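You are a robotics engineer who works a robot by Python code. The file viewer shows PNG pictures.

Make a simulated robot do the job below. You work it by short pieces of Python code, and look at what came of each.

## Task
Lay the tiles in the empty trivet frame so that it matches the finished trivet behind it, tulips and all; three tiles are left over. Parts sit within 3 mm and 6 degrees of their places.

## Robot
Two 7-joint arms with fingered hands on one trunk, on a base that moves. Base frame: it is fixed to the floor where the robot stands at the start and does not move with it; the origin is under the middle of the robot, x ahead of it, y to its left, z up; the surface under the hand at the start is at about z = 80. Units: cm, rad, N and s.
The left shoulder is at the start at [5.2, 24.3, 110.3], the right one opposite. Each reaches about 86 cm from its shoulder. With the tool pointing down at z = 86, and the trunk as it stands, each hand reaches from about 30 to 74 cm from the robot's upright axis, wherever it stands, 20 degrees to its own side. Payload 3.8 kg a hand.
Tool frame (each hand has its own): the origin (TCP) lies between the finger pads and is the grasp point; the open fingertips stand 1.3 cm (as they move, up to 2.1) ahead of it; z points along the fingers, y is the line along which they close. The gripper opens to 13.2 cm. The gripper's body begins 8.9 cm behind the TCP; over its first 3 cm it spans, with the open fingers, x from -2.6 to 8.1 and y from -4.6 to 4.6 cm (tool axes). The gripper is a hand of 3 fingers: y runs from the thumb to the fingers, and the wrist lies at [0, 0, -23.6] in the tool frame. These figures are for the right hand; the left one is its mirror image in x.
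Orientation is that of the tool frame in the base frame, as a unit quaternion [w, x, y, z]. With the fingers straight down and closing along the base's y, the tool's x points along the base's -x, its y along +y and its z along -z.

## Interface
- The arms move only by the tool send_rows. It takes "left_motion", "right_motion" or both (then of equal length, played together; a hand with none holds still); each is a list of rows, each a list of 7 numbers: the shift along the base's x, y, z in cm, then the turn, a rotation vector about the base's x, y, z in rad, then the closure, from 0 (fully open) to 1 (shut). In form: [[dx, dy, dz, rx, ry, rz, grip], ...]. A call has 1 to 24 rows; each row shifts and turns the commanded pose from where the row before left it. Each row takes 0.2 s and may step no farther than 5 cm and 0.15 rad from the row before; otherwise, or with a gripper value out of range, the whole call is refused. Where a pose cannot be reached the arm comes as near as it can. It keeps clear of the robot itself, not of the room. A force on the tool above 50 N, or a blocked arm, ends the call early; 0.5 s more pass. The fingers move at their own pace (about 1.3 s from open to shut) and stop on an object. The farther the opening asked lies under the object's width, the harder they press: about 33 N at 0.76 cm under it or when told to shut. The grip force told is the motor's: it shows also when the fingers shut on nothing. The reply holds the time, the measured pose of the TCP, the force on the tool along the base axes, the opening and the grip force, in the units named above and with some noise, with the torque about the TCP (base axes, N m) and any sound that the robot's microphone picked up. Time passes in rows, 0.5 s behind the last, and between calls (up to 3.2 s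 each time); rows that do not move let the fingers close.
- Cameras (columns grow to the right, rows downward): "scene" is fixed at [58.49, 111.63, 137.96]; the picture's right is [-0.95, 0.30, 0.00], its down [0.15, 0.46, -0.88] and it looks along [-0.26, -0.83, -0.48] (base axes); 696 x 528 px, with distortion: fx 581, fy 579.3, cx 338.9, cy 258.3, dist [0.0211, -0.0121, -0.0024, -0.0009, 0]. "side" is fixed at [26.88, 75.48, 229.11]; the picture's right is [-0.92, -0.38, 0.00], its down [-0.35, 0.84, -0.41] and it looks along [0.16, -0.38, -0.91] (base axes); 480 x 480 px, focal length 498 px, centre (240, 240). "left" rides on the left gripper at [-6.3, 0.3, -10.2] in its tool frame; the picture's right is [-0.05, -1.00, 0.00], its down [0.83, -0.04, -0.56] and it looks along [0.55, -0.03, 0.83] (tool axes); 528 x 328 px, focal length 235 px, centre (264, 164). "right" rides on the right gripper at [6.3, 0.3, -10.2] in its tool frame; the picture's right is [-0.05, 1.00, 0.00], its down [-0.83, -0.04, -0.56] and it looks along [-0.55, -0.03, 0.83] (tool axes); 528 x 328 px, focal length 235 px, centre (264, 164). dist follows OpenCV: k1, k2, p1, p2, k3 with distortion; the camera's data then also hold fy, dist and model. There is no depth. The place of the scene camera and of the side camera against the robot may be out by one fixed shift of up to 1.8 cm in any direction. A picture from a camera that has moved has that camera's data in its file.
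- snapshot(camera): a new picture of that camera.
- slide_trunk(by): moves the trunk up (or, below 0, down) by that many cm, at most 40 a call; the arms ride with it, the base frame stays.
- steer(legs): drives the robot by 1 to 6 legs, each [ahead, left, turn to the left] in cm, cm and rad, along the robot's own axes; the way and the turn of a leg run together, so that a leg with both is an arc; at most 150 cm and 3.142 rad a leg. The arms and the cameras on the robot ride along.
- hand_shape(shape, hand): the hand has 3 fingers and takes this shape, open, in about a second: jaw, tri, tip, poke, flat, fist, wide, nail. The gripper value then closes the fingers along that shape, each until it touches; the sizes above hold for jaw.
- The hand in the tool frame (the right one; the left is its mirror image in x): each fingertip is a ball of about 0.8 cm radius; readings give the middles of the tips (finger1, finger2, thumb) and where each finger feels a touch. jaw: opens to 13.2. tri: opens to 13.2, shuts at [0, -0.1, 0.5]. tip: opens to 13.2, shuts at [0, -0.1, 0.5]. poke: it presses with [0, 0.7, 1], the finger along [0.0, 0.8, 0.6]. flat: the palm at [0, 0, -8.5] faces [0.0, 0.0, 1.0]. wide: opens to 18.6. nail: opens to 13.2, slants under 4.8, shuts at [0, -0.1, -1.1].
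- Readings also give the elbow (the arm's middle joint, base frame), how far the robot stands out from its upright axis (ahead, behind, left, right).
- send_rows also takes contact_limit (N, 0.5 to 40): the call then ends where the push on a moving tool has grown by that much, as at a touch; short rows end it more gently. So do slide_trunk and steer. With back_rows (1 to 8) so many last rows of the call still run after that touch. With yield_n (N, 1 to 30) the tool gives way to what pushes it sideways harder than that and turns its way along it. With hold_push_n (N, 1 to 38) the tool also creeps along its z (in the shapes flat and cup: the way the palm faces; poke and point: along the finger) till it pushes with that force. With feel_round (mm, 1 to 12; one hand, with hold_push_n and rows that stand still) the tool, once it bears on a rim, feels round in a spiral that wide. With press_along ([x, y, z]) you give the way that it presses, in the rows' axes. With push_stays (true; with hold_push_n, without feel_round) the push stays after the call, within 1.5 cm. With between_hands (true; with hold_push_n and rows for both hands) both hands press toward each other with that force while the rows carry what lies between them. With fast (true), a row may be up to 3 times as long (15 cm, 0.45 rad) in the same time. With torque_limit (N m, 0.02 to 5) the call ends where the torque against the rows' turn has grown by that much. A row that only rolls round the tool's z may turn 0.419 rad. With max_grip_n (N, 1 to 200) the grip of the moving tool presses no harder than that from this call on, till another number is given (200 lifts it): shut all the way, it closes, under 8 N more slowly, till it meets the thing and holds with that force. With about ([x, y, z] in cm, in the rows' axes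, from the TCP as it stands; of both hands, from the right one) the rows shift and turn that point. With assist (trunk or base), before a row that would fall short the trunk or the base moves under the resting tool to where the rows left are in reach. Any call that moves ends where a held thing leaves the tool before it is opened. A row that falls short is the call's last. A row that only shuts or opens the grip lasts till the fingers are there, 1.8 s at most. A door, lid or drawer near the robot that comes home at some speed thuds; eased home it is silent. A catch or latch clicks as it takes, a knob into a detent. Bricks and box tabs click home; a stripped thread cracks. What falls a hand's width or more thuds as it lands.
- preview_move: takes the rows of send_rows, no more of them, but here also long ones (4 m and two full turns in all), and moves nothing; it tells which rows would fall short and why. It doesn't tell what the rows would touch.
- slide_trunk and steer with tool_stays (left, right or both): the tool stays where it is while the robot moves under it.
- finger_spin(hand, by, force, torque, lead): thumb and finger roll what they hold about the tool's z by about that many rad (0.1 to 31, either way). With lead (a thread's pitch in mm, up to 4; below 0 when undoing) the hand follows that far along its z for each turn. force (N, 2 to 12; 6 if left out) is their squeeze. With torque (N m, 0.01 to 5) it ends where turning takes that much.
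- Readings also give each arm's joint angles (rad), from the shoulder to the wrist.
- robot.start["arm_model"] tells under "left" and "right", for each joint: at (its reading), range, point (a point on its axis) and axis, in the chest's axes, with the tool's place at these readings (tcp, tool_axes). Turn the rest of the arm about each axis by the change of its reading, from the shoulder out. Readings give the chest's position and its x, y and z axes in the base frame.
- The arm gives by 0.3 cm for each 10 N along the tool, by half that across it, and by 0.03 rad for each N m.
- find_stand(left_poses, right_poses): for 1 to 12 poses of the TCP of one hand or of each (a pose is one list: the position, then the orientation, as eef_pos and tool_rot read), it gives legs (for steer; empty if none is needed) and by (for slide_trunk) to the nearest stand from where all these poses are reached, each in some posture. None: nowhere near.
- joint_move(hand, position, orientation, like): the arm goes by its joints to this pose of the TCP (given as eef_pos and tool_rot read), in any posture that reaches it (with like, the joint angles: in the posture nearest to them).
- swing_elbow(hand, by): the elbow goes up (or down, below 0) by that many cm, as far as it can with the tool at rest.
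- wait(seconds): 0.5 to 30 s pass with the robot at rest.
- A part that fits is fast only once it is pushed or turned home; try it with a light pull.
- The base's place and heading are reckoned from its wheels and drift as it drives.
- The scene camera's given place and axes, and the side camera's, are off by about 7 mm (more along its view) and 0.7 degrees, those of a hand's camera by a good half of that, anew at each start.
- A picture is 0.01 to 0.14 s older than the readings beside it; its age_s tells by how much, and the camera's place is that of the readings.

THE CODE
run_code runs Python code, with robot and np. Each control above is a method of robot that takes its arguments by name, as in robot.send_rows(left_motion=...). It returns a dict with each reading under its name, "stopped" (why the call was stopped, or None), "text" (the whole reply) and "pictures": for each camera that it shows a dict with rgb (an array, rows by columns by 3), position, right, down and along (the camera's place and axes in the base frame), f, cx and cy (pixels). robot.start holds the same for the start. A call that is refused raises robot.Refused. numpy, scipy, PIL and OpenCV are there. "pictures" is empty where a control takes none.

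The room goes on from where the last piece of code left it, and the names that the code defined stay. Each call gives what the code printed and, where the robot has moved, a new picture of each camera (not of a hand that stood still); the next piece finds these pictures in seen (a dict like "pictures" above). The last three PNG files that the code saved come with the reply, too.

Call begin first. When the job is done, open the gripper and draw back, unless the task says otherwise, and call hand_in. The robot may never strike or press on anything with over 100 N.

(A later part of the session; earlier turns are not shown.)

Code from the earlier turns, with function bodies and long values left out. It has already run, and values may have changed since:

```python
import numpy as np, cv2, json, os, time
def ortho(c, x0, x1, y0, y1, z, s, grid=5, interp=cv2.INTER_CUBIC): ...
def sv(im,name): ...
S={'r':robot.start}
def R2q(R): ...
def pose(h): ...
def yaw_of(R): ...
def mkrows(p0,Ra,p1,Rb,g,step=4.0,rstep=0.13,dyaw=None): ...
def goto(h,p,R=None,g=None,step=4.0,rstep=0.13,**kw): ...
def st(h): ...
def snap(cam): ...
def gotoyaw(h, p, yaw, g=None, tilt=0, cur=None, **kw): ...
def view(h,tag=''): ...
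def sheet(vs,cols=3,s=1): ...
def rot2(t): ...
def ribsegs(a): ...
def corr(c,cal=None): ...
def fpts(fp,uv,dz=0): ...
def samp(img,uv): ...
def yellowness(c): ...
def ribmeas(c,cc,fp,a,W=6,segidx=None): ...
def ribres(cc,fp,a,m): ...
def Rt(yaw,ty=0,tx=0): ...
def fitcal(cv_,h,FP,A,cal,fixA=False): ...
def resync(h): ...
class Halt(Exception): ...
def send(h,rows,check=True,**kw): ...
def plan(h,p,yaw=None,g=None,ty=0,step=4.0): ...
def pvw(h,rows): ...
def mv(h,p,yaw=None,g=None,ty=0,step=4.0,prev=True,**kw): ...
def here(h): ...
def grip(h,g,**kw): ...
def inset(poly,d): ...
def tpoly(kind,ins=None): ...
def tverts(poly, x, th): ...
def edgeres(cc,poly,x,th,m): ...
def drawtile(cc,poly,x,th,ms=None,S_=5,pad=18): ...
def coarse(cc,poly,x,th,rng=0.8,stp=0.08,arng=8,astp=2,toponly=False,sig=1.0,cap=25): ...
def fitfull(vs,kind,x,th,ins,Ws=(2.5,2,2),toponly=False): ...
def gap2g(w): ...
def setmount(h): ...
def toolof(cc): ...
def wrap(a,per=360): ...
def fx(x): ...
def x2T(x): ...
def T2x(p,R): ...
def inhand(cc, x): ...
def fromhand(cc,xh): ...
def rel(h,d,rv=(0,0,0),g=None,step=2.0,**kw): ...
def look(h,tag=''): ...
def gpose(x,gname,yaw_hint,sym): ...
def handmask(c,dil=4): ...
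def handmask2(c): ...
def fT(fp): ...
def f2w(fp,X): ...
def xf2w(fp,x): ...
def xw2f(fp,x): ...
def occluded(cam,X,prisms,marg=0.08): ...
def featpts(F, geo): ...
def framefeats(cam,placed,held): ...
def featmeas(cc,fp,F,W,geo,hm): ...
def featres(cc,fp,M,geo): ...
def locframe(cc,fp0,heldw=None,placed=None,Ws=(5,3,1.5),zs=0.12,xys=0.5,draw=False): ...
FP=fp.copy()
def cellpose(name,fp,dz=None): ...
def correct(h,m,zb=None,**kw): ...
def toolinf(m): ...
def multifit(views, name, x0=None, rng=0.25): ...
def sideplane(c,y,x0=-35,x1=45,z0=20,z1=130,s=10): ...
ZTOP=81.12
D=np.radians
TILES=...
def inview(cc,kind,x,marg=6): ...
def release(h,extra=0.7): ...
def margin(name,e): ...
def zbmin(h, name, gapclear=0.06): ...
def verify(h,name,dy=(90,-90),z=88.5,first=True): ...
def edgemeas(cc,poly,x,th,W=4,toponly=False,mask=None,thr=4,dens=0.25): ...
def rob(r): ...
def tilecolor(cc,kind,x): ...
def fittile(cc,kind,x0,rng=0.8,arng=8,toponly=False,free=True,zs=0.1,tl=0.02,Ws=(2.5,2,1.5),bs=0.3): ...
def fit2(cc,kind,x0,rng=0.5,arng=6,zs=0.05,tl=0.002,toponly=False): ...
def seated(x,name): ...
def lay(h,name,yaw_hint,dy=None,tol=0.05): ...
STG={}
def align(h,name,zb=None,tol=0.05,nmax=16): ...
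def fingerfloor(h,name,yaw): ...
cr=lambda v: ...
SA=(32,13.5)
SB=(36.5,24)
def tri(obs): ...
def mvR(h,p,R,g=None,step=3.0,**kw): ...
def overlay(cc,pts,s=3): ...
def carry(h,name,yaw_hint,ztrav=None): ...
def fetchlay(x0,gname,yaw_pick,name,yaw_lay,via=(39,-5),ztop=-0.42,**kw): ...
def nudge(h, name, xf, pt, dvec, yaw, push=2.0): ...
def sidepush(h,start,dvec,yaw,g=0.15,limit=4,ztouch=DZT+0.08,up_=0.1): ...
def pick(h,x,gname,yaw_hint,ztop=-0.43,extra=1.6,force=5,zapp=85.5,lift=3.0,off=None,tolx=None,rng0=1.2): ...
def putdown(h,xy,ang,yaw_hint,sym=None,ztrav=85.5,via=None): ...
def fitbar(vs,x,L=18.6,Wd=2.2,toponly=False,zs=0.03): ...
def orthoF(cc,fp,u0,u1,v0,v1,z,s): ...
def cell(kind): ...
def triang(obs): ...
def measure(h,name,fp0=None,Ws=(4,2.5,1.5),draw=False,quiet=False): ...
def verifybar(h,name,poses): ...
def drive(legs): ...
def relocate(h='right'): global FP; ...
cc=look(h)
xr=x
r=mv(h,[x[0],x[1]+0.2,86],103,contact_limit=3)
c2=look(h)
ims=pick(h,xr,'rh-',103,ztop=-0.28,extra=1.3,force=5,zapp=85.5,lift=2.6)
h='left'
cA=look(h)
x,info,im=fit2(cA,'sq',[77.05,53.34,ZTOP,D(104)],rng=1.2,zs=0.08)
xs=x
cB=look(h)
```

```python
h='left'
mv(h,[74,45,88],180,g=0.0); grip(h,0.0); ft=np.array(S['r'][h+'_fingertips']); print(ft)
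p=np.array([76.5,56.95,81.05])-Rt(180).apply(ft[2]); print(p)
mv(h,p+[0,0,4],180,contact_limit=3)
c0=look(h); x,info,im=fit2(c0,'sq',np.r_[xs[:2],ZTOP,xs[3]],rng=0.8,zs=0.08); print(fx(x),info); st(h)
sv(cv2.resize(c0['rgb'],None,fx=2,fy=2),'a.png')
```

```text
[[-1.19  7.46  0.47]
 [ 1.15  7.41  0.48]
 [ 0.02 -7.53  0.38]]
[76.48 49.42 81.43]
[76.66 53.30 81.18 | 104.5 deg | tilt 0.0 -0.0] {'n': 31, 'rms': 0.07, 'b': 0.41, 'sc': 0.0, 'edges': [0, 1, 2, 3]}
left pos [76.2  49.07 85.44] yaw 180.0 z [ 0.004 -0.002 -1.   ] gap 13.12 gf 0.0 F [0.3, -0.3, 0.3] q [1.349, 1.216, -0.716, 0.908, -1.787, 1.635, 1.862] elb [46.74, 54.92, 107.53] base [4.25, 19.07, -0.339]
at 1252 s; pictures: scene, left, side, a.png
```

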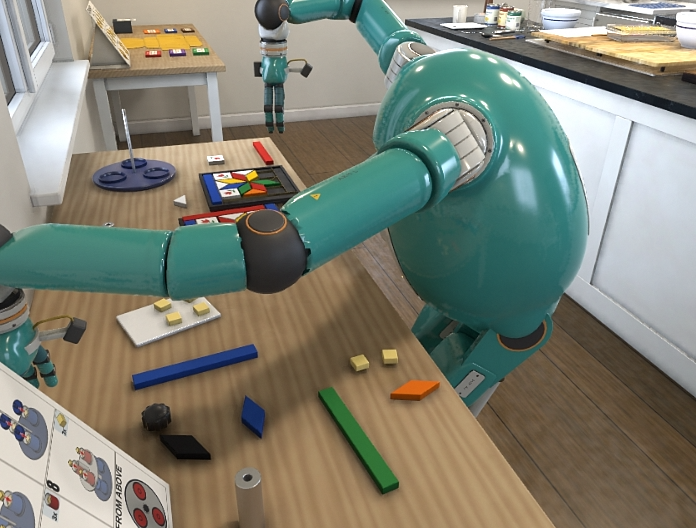

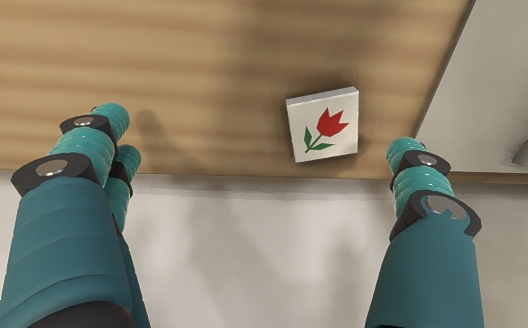

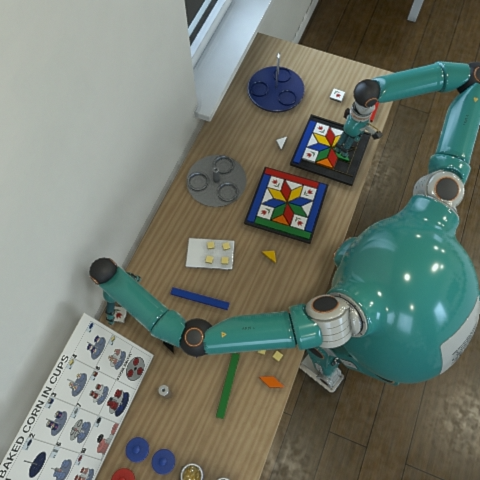

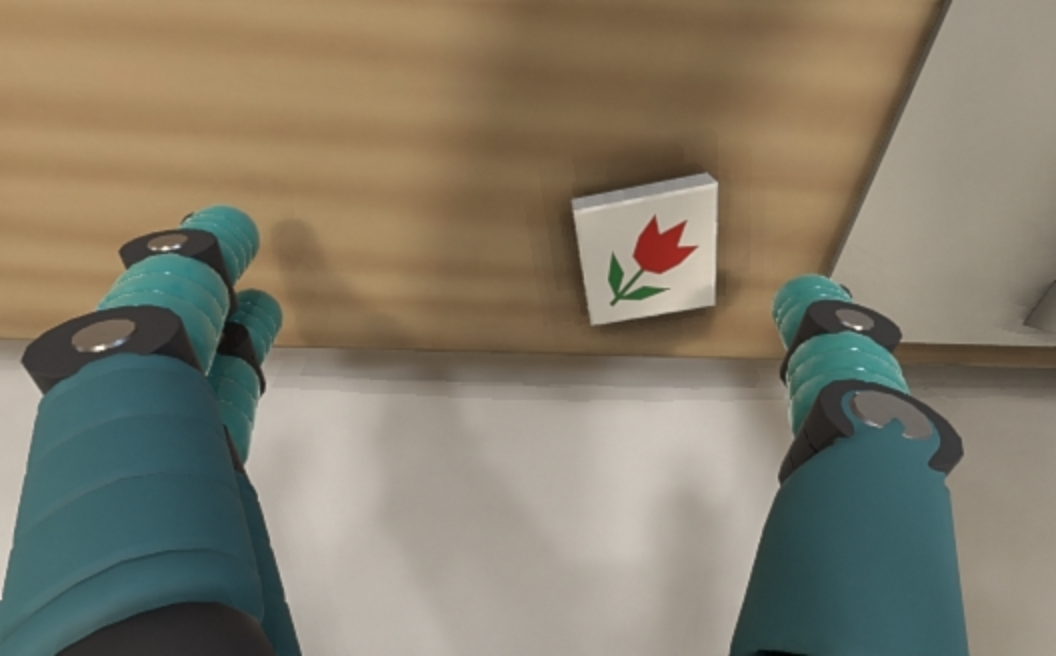

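```python
h='left'
resync(h); mv(h,p+[0,0.1,3],180); print(pose(h)[0]); 
r=mv(h,p+[0,0.1,0.05],180,step=0.7,contact_limit=2.5); print(pose(h)[0],r['left_ft_force'])
c1=look(h)
r=send(h,[[-0.03,-0.4,0,0,0,0,0.0]]*12,check=False,contact_limit=4); print(r['stopped'],pose(h)[0],r['left_ft_force'])
c2=look(h)
rel(h,[0,0.4,0]); rel(h,[0,0,4],step=1.5)
c3=look(h); x,info,im=fit2(c3,'sq',[76.4,49.3,ZTOP,D(104)],rng=1.2,arng=24,zs=0.08); print(fx(x),info); xs=x
sv(sheet([c1['rgb'],c2['rgb'],c3['rgb']],3),'a.png'); sv(im,'b.png')
```

```text
[76.53 49.54 84.35]
[76.56 49.83 81.55] [-0.5, -0.2, 0.5]
None [76.32 45.02 81.55] [1.3, 0.0, 0.6]
[76.86 49.51 81.17 | 109.6 deg | tilt 0.0 -0.0] {'n': 31, 'rms': 0.11, 'b': 0.37, 'sc': 0.0, 'edges': [0, 1, 2, 3]}
at 1260 s; pictures: scene, left, side, a.png, b.png
```

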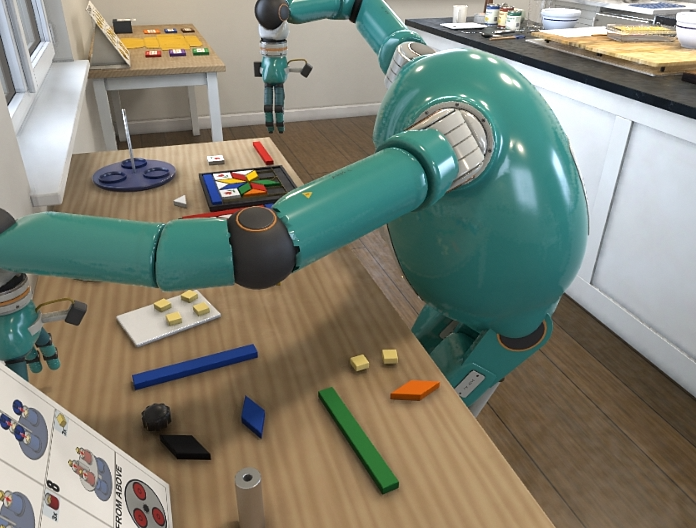

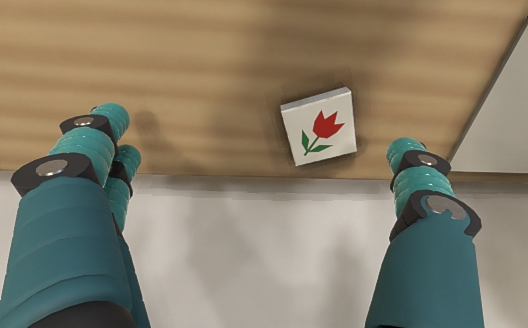

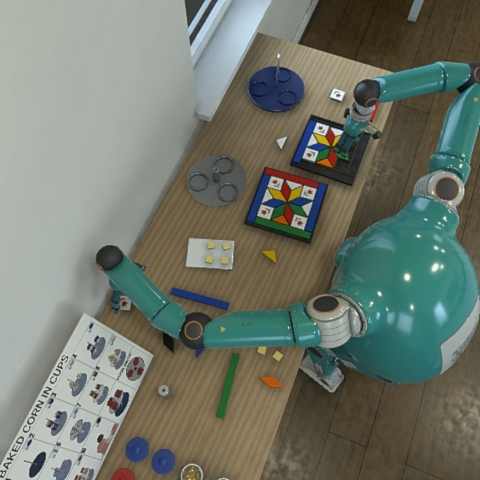

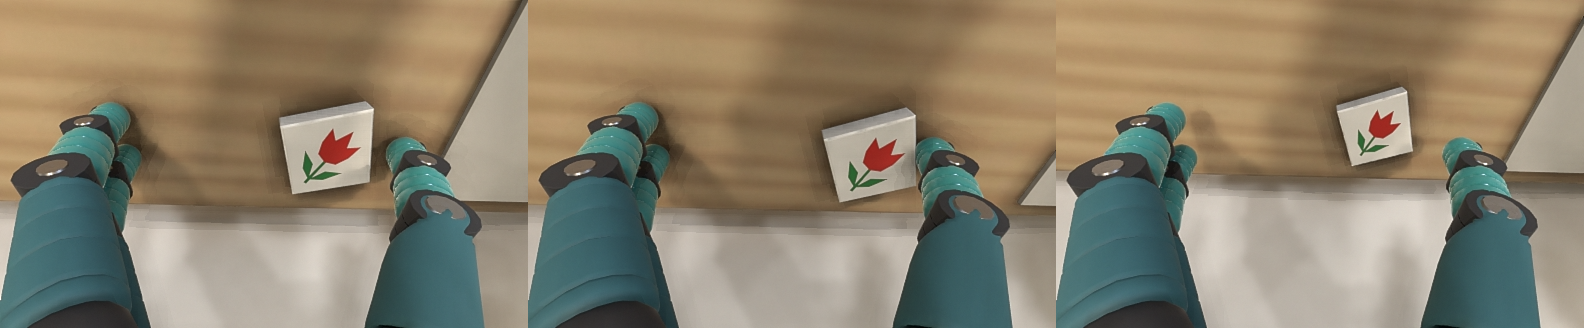

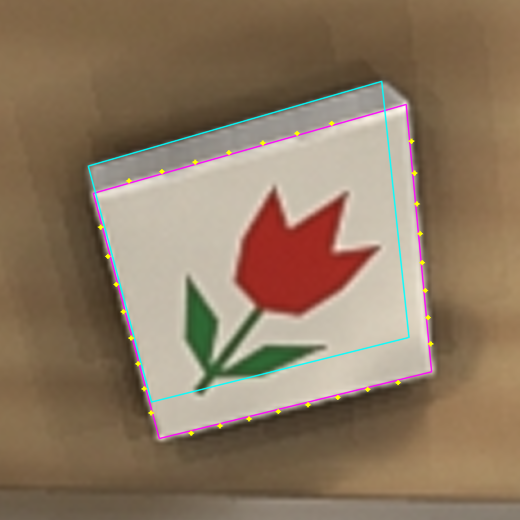

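```python
h='left'
mv(h,[76,48,86],192,g=gap2g(5.6))
ims=pick(h,xs,'sq',199,ztop=-0.28,extra=1.3,force=5,zapp=85.5,lift=3.0)
mv(h,[73,42.5,84.6],190,step=2); mv(h,[58,42.5,84.6],180,step=2)
x,im=putdown(h,(55,46),90,180,sym=360,ztrav=84.6); TILES['s3']=['sq',x]
sv(sheet(ims+[im],3),'a.png')
```

```text
before [0.02 0.12 -0.26 | -90.1 deg | tilt 0.0 -0.1] {'n': 32, 'rms': 0.66, 'b': 0.03, 'sc': 0.0, 'edges': [0, 1, 2, 3]} it 1
held [-0.04 -0.01 -0.27 | -90.3 deg | tilt -0.0 -0.3] {'n': 24, 'rms': 0.16, 'b': -0.14, 'sc': 0.0, 'edges': [0, 1, 2, 3]} gap 4.15 5.2 [[-1.2, 2.95, 0.51], [1.24, 2.88, 0.53], [0.0, -2.86, 0.31]]
put [54.91 45.93 81.16 | 90.4 deg | tilt 0.0 -0.0] {'n': 32, 'rms': 0.14, 'b': 0.28, 'sc': 0.0, 'edges': [0, 1, 2, 3]}
at 1280 s; pictures: scene, left, side, a.png
```

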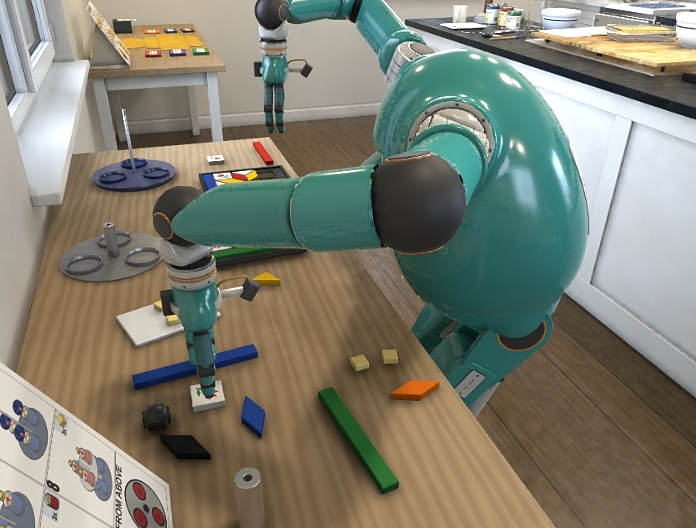

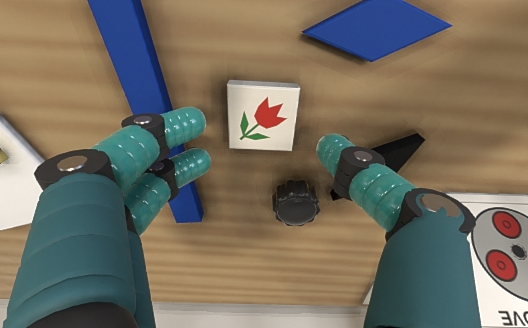

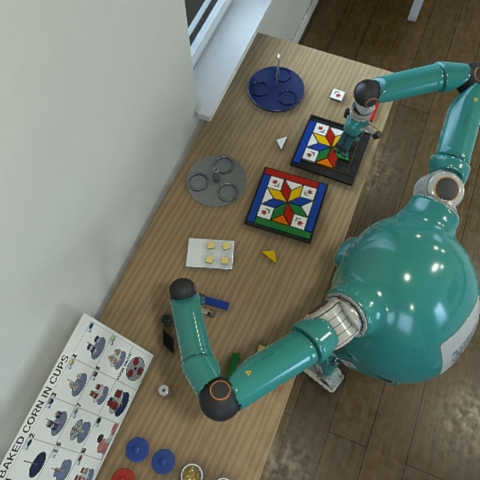

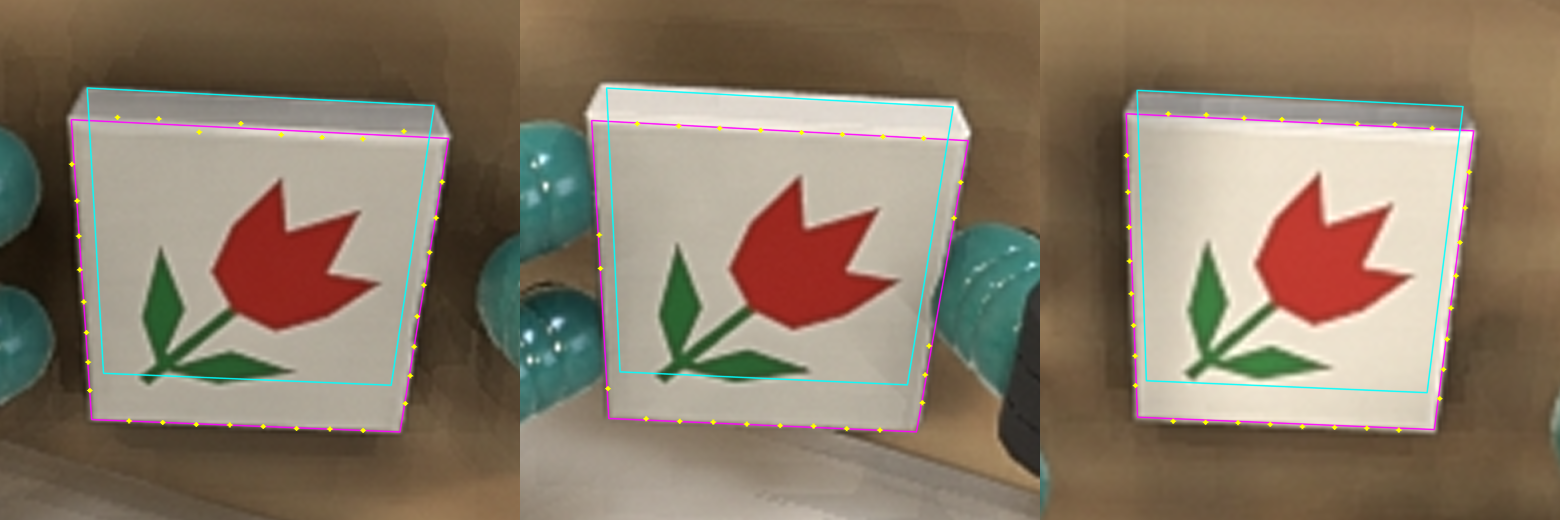

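```python
h='left'
mv(h,[55,38,97],120)
b=S['r']['robot x, y, heading']; print(b)
d=rot2(-b[2])@np.array([-4-b[0],0.0])
drive([[float(d[0]),float(d[1]),0],[0,0,float(-b[2])]])
b=S['r']['robot x, y, heading']
d=rot2(-b[2])@np.array([-4-b[0],-b[1]])
drive([[float(d[0]),float(d[1]),float(-b[2])]])
st('left'); st('right')
```

```text
[4.25, 19.06, -0.339]
None [-4.45, 18.8, -0.012] [47.3, 28.0, 60.5, 58.8] []
None [-3.76, 0.9, 0.006] [47.2, 28.0, 60.5, 58.8] []
left pos [38.11 35.61 97.27] yaw 139.3 z [ 0.004  0.005 -1.   ] gap 5.64 gf 0.2 F [-0.9, -0.7, -0.3] q [1.145, 1.578, -0.421, 2.033, -1.393, 1.799, 1.658] elb [15.87, 54.3, 113.81] base [-3.76, 0.9, 0.006]
right pos [ 34.02 -27.32 100.45] yaw 0.3 z [-0.008 -0.    -1.   ] gap 5.51 gf 0.1 F [-0.6, 1.3, 0.3] q [2.241, 1.689, -1.555, 2.234, 1.965, -1.55, -0.578] elb [15.88, -51.14, 123.55] base [-3.76, 0.9, 0.006]
at 1292 s; pictures: scene, right, left, side
```

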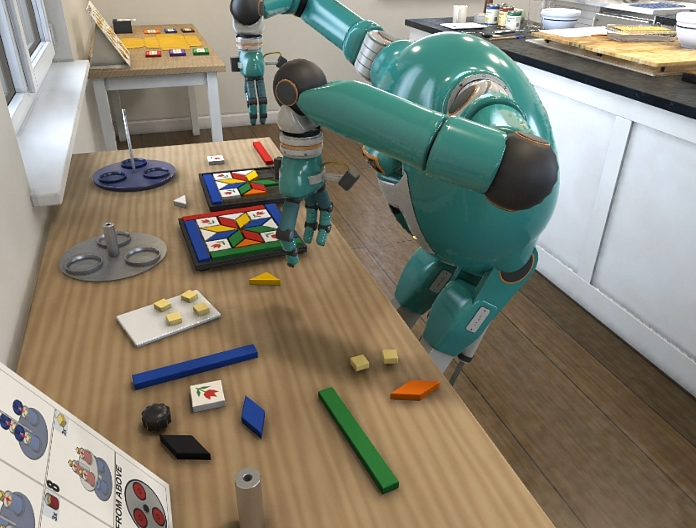

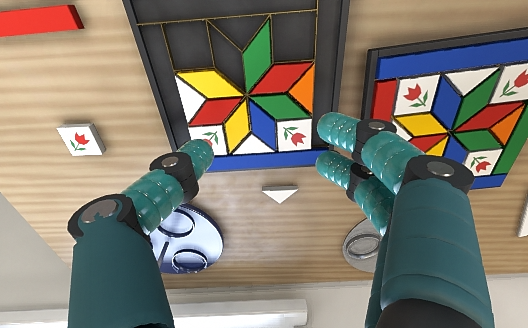

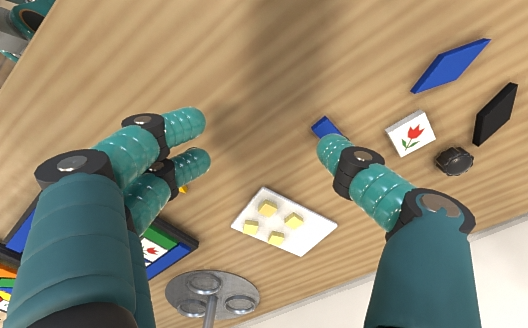

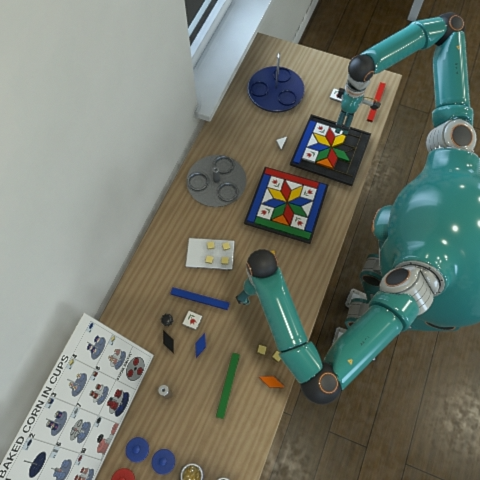

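```python
h='right'
print(FP)
mv(h,[36,-29.5,91],0,g=0.0)
fp,im=relocate(); FPold=FP.copy()
FP=FP.copy(); FP[:2]=fp[:2]; FP[3]=fp[3]
fp2,info=locframe(look(h),FP); print(fp2,info)
sv(im,'a.png')
h='left'
mv(h,[49,46,90],160,g=0.0)
cc=look(h); ims=[]
for k in ('b2','s3','bb2'):
    kind,x0=TILES[k]; x,info,im=fit2(cc,kind,x0,rng=1.5,zs=0.08); print(k,fx(x),info); ims.append(im)
sv(sheet(ims,3),'b.png')
```

```text
[ 3.64738800e+01 -2.97198157e+01  8.19676966e+01  1.36206806e-02
  0.00000000e+00  0.00000000e+00]
frame [ 36.38 -29.62  82.01] 1.0 {'n': [41, 44, 108], 'mad': 0.15, 'sd': [0.007, 0.005, 0.008]}
[ 3.63827126e+01 -2.96252555e+01  8.20085776e+01  1.72797376e-02
 -9.34060671e-04 -2.66255189e-04] {'n': [41, 44, 109], 'mad': 0.15, 'sd': [0.007, 0.005, 0.008]}
b2 [49.61 51.76 81.12 | 95.7 deg | tilt 0.0 0.0] {'n': 32, 'rms': 0.11, 'b': 0.06, 'sc': 0.0, 'edges': [0, 1, 2, 3]}
s3 [55.16 45.75 81.14 | 90.3 deg | tilt 0.0 -0.0] {'n': 32, 'rms': 0.09, 'b': 0.26, 'sc': 0.0, 'edges': [0, 1, 2, 3]}
bb2 [55.91 38.55 81.24 | 7.1 deg | tilt 0.0 -0.1] {'n': 52, 'rms': 0.11, 'b': -0.11, 'sc': 0.0, 'edges': [0, 1, 2, 3]}
at 1296 s; pictures: scene, right, left, side, a.png, b.png
```

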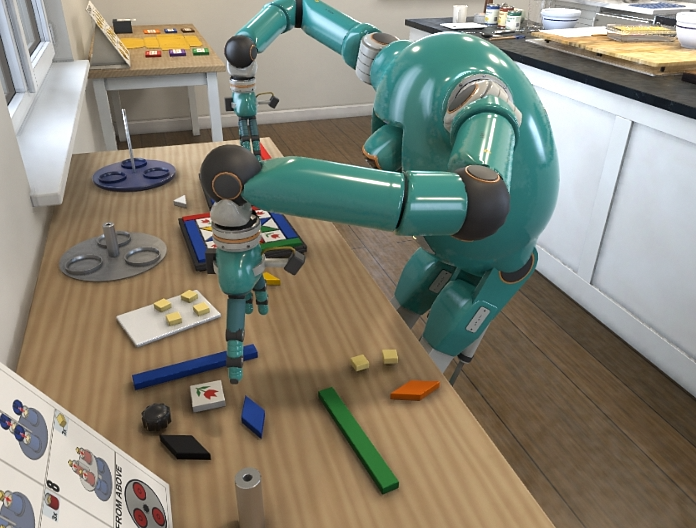

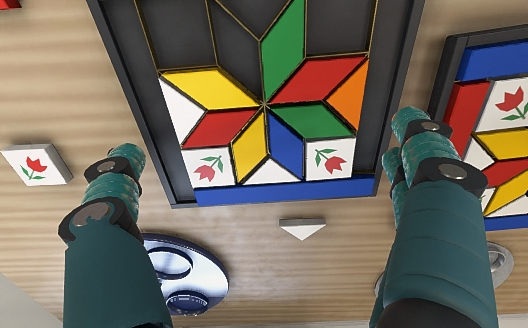

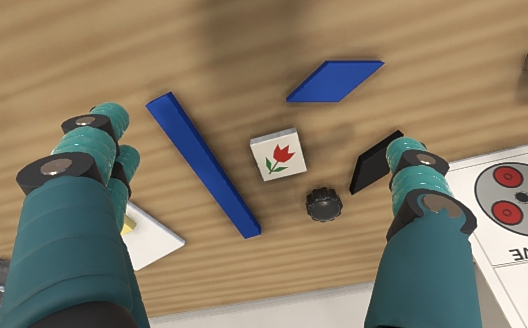

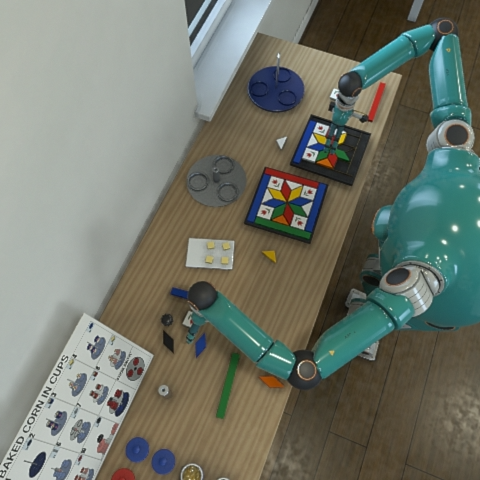

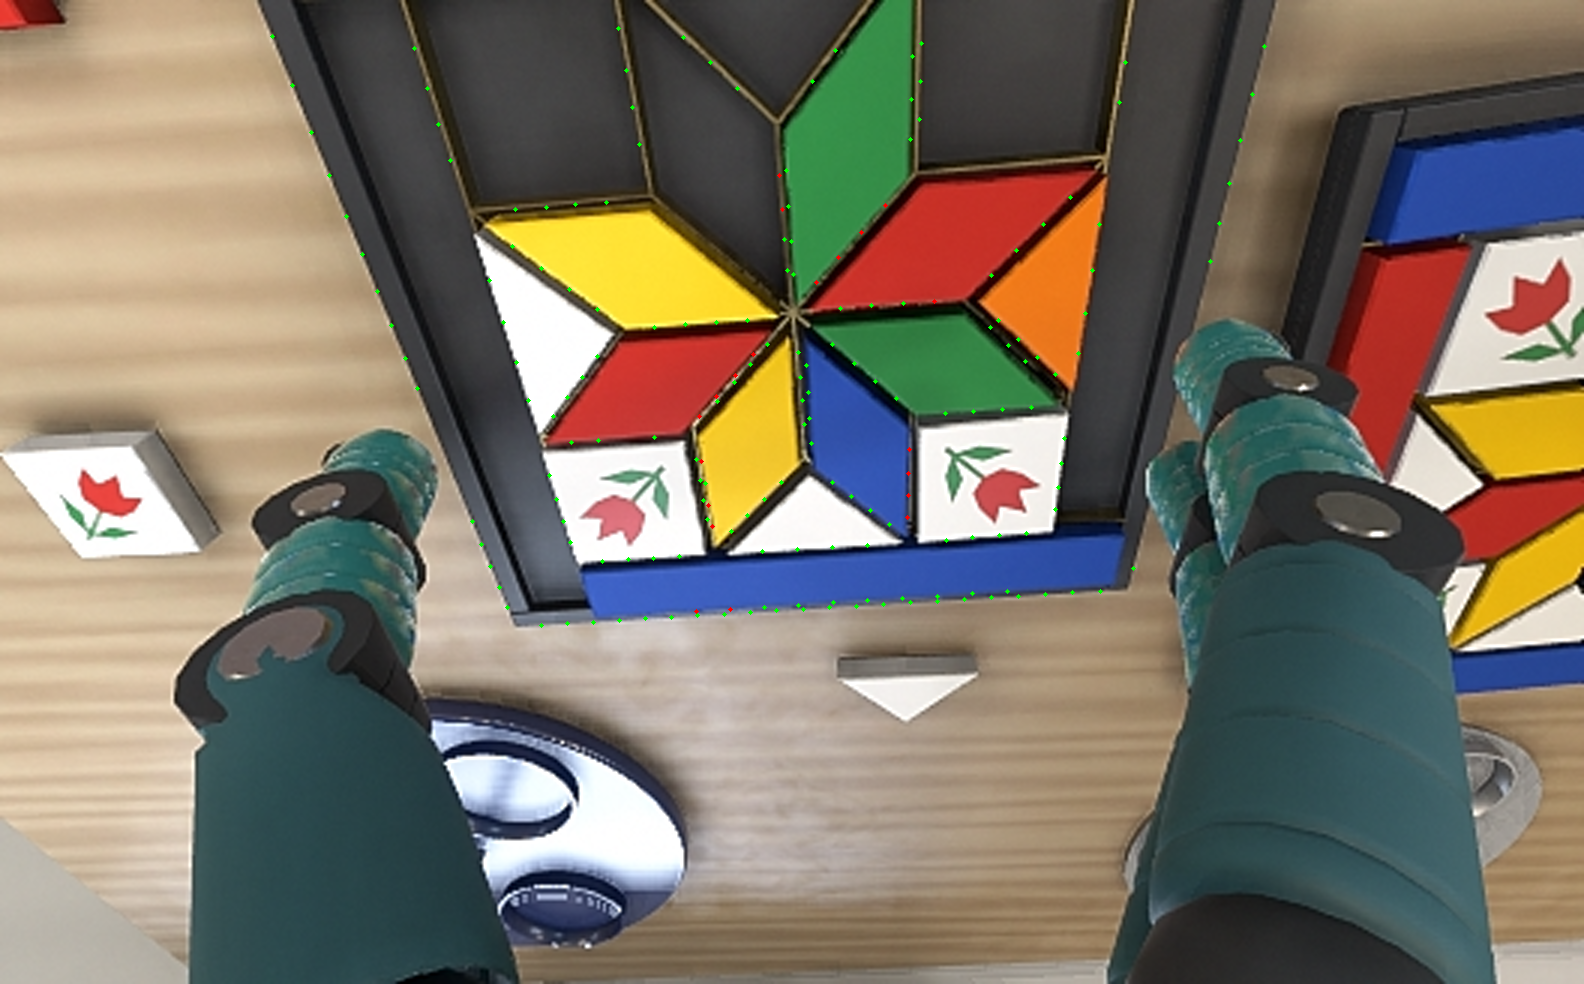

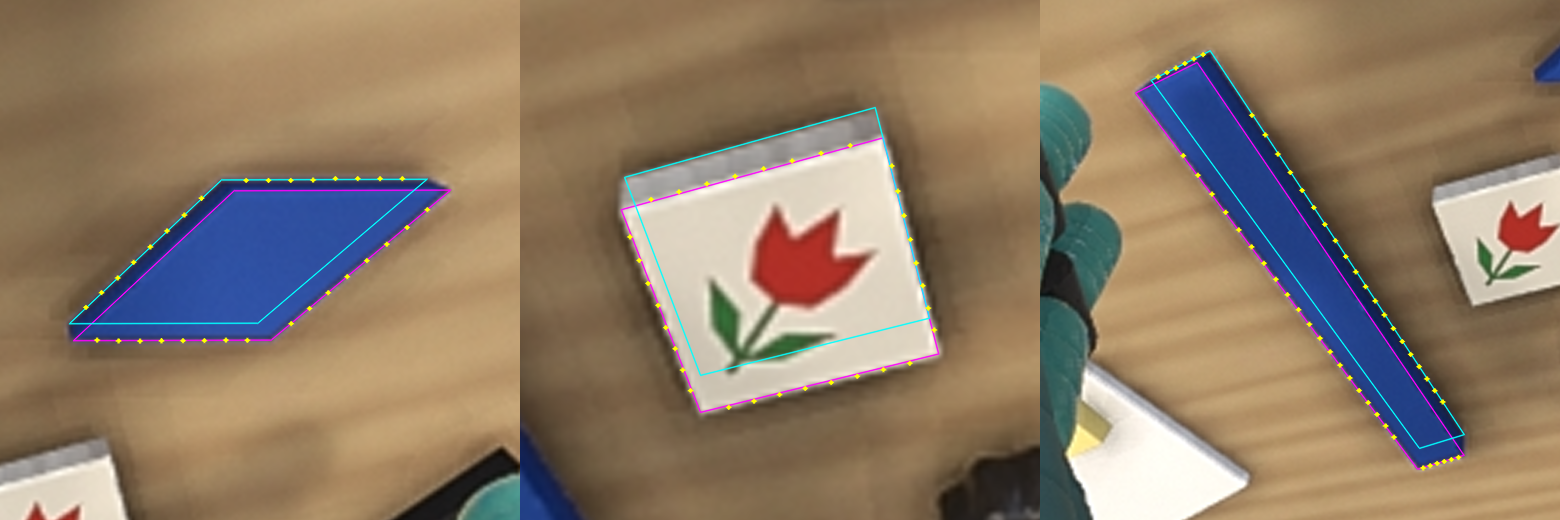

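```python
h='left'
mv(h,[49.6,51,88],73,g=gap2g(4.4))
ims=pick(h,[49.6,51.76,ZTOP,D(95.7)],'rh+',73,ztop=-0.28,extra=1.3,force=5,lift=2.8)
x,im=putdown(h,SA,22.5,0,ztrav=84.3,via=(40,33)); STG['b2']=x; ims.append(im)
mv(h,[40,30,88],45); mv(h,[55,45.5,88],90,g=gap2g(5.6))
ims+=pick(h,[55.1,45.8,ZTOP,D(90.3)],'sq',90,ztop=-0.28,extra=1.3,force=5,lift=2.8)
x,im=putdown(h,SB,180,180,sym=360,ztrav=84.3,via=(44,38)); STG['s3']=x; ims.append(im)
sv(sheet(ims,3),'a.png')
```

```text
before [-0.35 -0.02 -0.28 | 22.1 deg | tilt -0.2 -0.0] {'n': 32, 'rms': 0.17, 'b': 0.29, 'sc': 0.0, 'edges': [0, 1, 2, 3]} it 1
held [-0.31 0.04 -0.27 | 21.7 deg | tilt -0.4 0.1] {'n': 27, 'rms': 0.07, 'b': 0.18, 'sc': 0.0, 'edges': [0, 1, 2, 3]} gap 2.56 4.5 [[-1.23, 2.23, 0.59], [1.25, 2.16, 0.45], [0.03, -2.17, 0.38]]
put [32.00 13.41 81.13 | 22.2 deg | tilt 0.0 -0.0] {'n': 32, 'rms': 0.15, 'b': 0.13, 'sc': 0.0, 'edges': [0, 1, 2, 3]}
before [-0.08 0.04 -0.31 | 0.0 deg | tilt -0.0 0.0] {'n': 32, 'rms': 0.29, 'b': 0.42, 'sc': 0.0, 'edges': [0, 1, 2, 3]} it 3
held [-0.17 0.01 -0.31 | -0.0 deg | tilt -0.0 -0.2] {'n': 25, 'rms': 0.17, 'b': -0.05, 'sc': 0.0, 'edges': [0, 1, 2, 3]} gap 4.2 5.0 [[-1.23, 2.98, 0.45], [1.22, 2.9, 0.51], [-0.01, -2.91, 0.38]]
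put [36.26 23.87 81.16 | 180.3 deg | tilt 0.0 -0.0] {'n': 32, 'rms': 0.16, 'b': 0.29, 'sc': 0.0, 'edges': [0, 1, 2, 3]}
at 1343 s; pictures: scene, left, side, a.png
```

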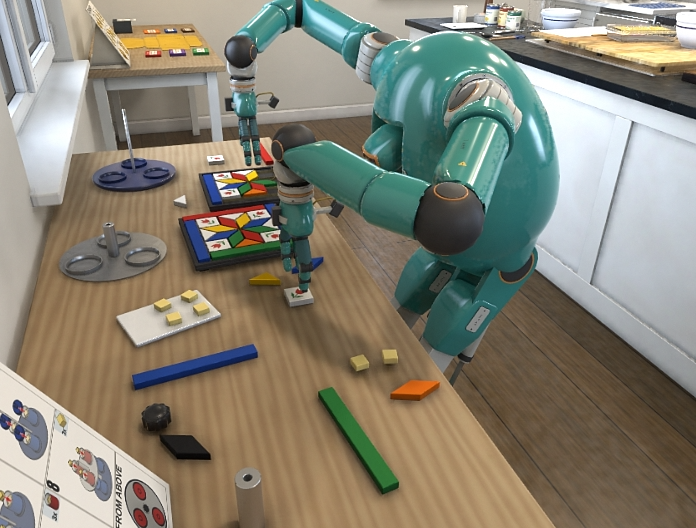

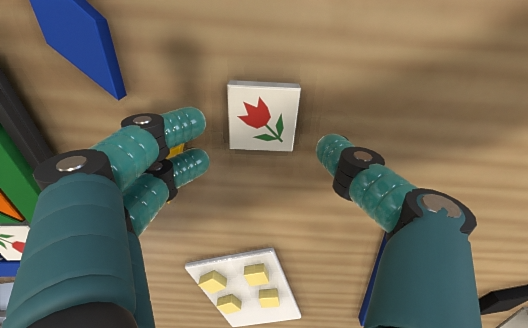

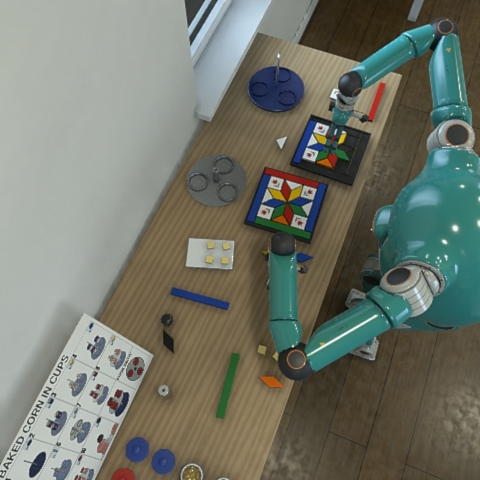

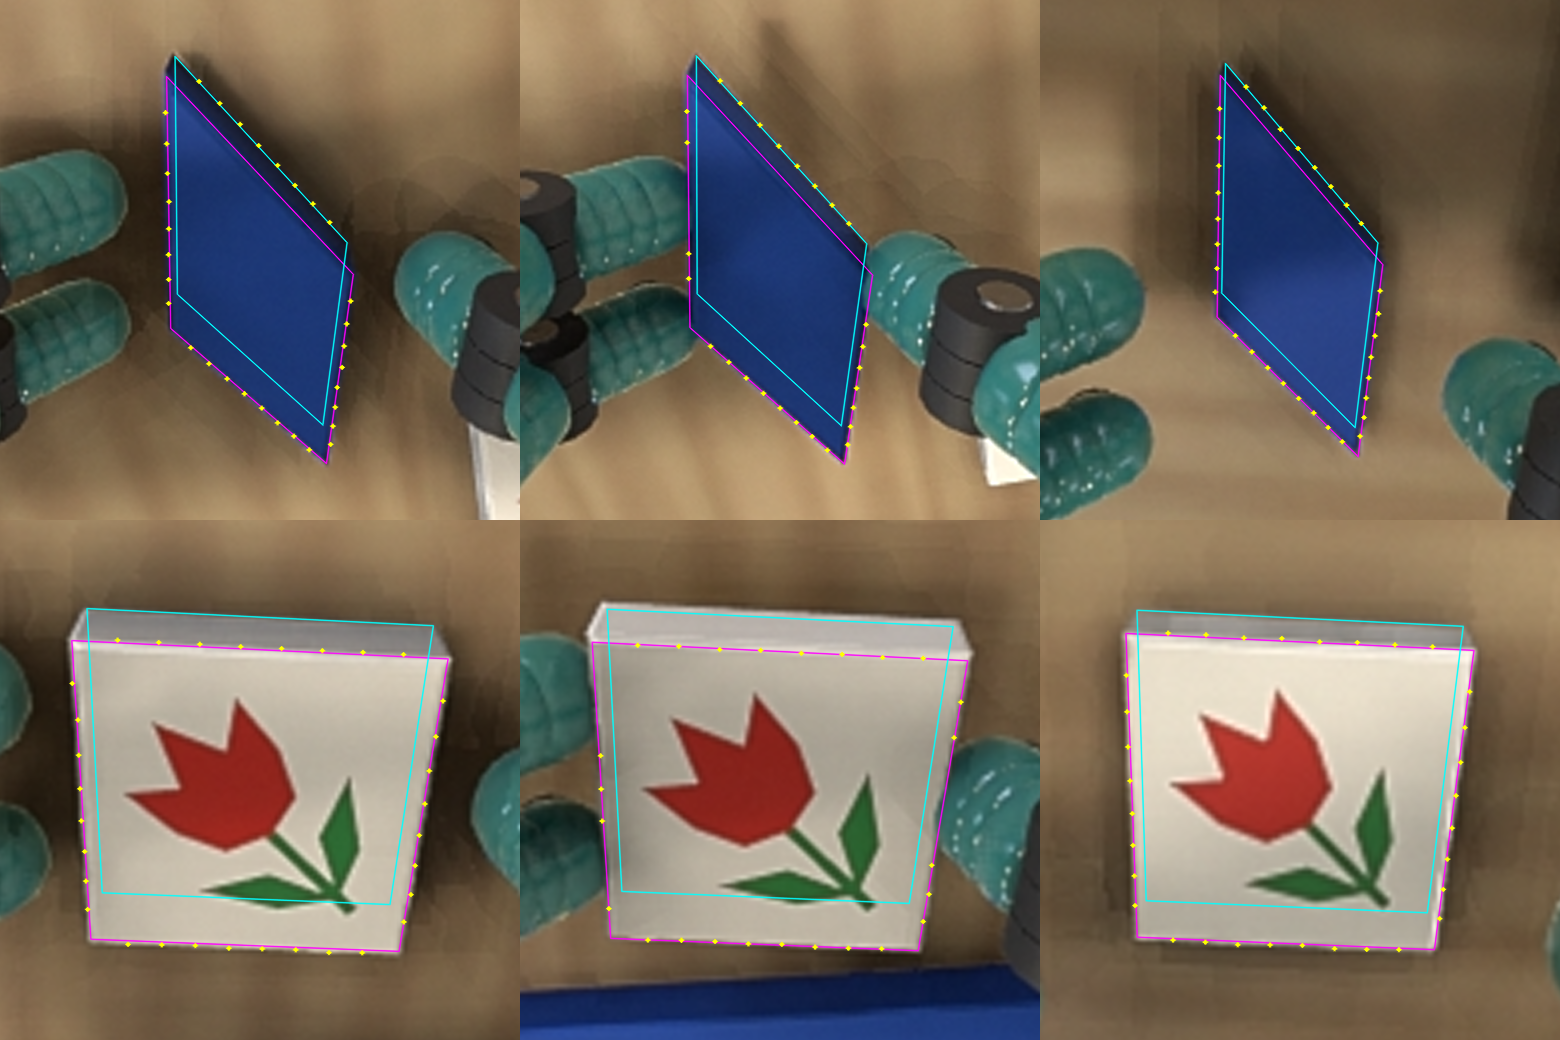

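```python
h='left'
mv(h,[40,35,92],150); mv(h,[42,55,98],100)
for n in ('R4','T2','S1','S2','B1','B2','B3'): print(n,fx(cellpose(n,FP)))
```

```text
R4 [32.30 -31.39 82.60 | -156.5 deg | tilt 0.0 0.0]
T2 [29.58 -29.74 82.60 | 1.0 deg | tilt 0.0 0.0]
S1 [30.47 -23.91 82.60 | 91.0 deg | tilt 0.0 0.0]
S2 [30.67 -35.53 82.60 | -179.0 deg | tilt 0.0 0.0]
B1 [34.91 -20.12 82.60 | -179.0 deg | tilt 0.0 0.0]
B2 [26.89 -31.09 82.60 | -89.0 deg | tilt 0.0 0.0]
B3 [37.85 -39.11 82.60 | 1.0 deg | tilt 0.0 0.0]
at 1346 s; pictures: scene, left, side
```

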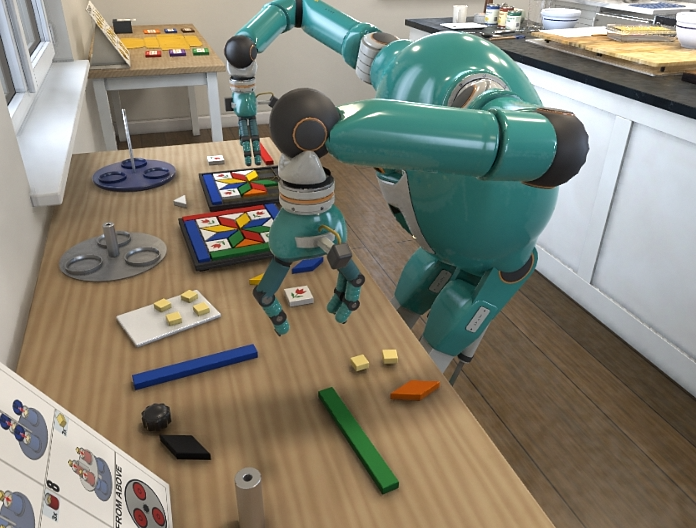

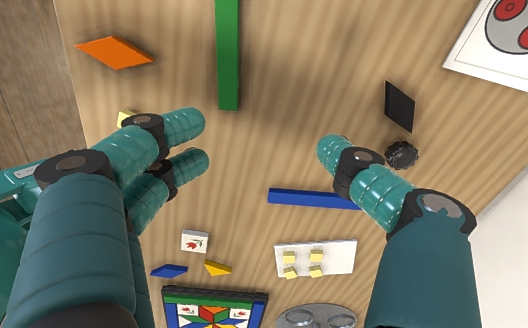

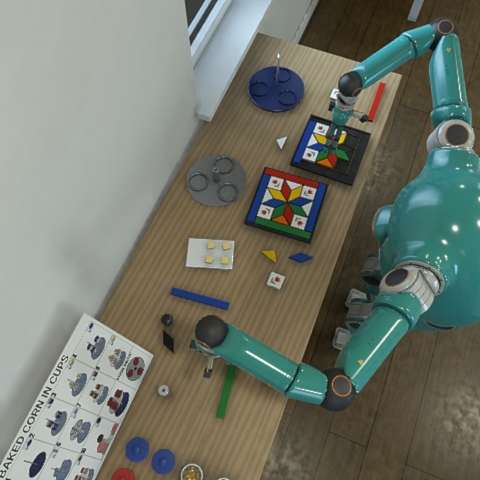

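```python
h='right'
ims=fetchlay(STG['b2'],'rh+',0,'R4',0,ztop=-0.40)
sv(sheet(ims,3),'a.png')
```

```text
before [-0.39 0.01 -0.45 | 22.5 deg | tilt -0.3 0.1] {'n': 32, 'rms': 0.22, 'b': 0.23, 'sc': 0.0, 'edges': [0, 1, 2, 3]} it 3
held [-0.38 0.06 -0.44 | 21.9 deg | tilt -0.4 0.2] {'n': 28, 'rms': 0.1, 'b': 0.2, 'sc': 0.0, 'edges': [0, 1, 2, 3]} gap 2.76 5.2 [[1.17, 2.2, 0.43], [-1.16, 2.22, 0.46], [-0.09, -2.26, 0.47]]
release height 0.68
R4 err -0.032 -0.010 zb 1.63 ang -1.35 mg 0.102 | [-0.40 -0.02 -0.44 | 20.5 deg | tilt -0.4 0.2] 25 0.28 | [ 36.42 -29.51  81.91] 1.04 [33, 23, 53] 0.18 0.007
R4 err 0.031 -0.053 zb 0.72 ang 0.11 mg 0.061 | [-0.36 0.04 -0.44 | 20.9 deg | tilt -0.4 0.2] 25 0.28 | [ 36.43 -29.49  82.04] 1.01 [33, 20, 54] 0.21 0.006
R4 err 0.046 0.006 zb 0.64 ang 0.08 mg 0.029 | [-0.36 0.03 -0.44 | 20.9 deg | tilt -0.4 0.2] 25 0.27 | [ 36.42 -29.43  81.97] 0.96 [32, 20, 56] 0.17 0.007
R4 off -0.07 -0.03 z 0.61 ang -0.6 tilt -0.4 -0.4 corners z [0.59 0.62 0.62 0.59] ins 0.19 mad 0.11 n [32, 32, 32]
SEATED
at 1385 s; pictures: scene, right, side, a.png
```

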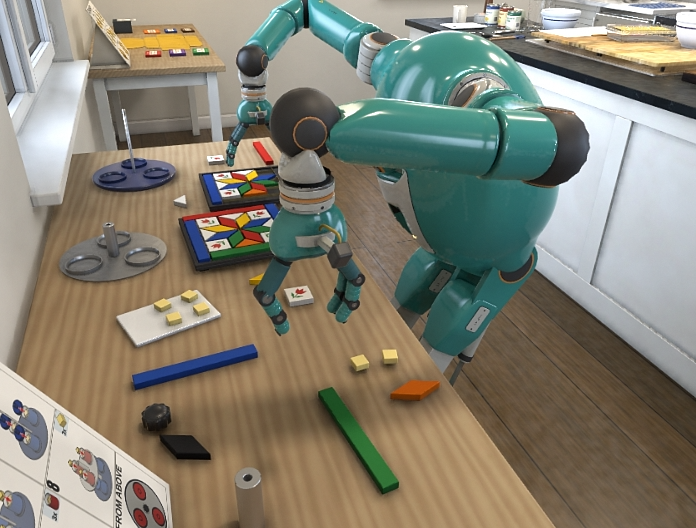

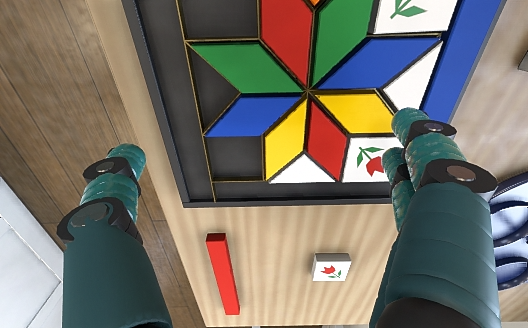

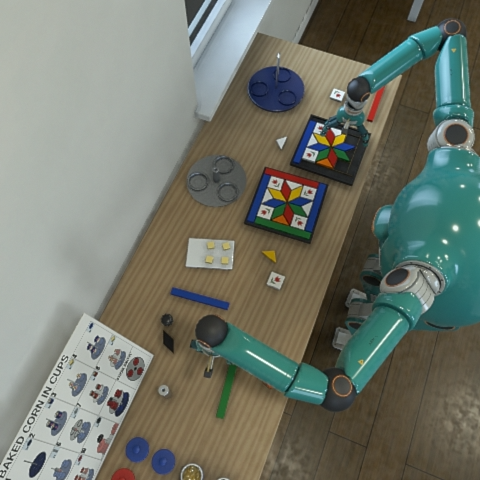

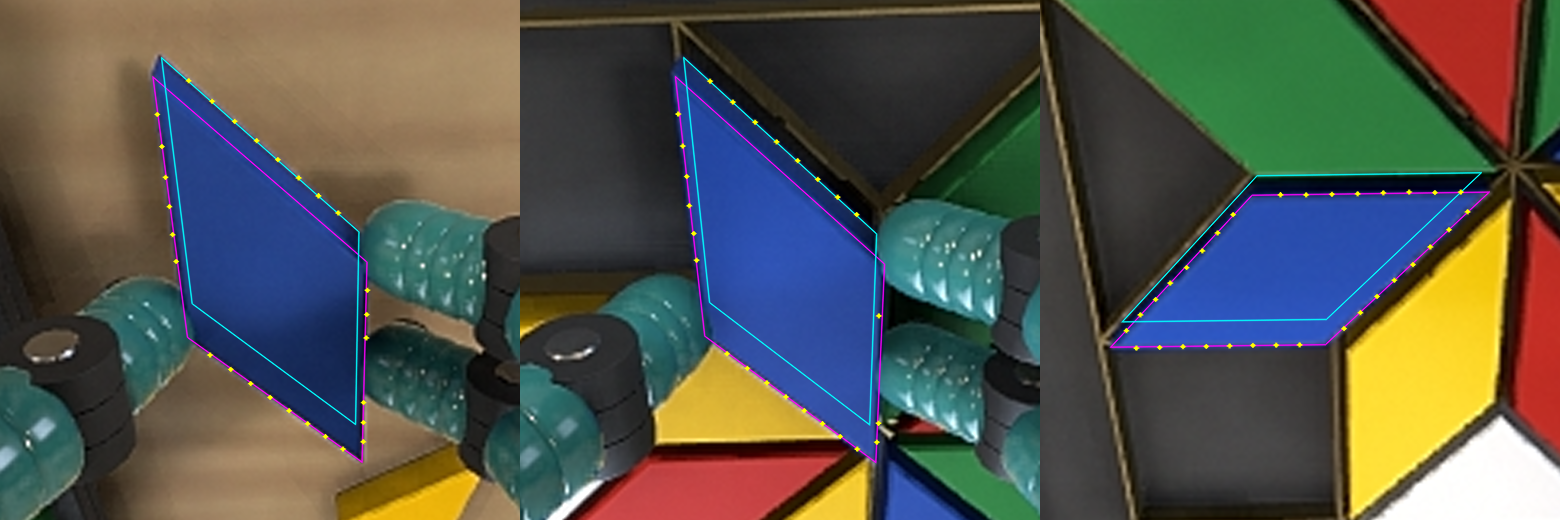

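```python
h='right'
grip(h,gap2g(4.5))
ims=fetchlay(STG['w2'],'tr',-90,'T2',-90,via=None,ztop=-0.40)
sv(sheet(ims,3),'a.png')
```

```text
before [0.06 0.24 -0.46 | 90.1 deg | tilt -0.1 -0.2] {'n': 27, 'rms': 0.14, 'b': -0.02, 'sc': 0.0, 'edges': [0, 1, 2]} it 2
held [0.01 0.16 -0.47 | 91.0 deg | tilt -0.1 0.0] {'n': 18, 'rms': 0.33, 'b': -0.08, 'sc': 0.0, 'edges': [0, 1, 2]} gap 1.66 3.8 [[1.21, 1.81, 0.52], [-1.17, 1.61, 0.58], [0.02, -1.72, 0.38]]
release height 0.65
T2 err -0.234 -0.109 zb 1.55 ang -0.30 mg 0.249 | [0.00 0.16 -0.47 | 90.8 deg | tilt -0.1 0.0] 17 0.45 | [ 36.59 -29.5   82.03] 0.83 [32, 26, 44] 0.18 0.01
T2 err -0.038 -0.049 zb 0.69 ang 0.02 mg 0.039 | [-0.01 0.16 -0.47 | 90.6 deg | tilt -0.1 -0.0] 18 0.22 | [ 36.48 -29.51  81.94] 0.86 [26, 26, 48] 0.21 0.009
T2 off 0.07 0.02 z 0.61 ang 0.5 tilt 0.7 -1.0 corners z [0.64 0.63 0.55] ins 0.18 mad 0.10 n [27, 27, 27]
SEATED
at 1416 s; pictures: scene, right, side, a.png
```

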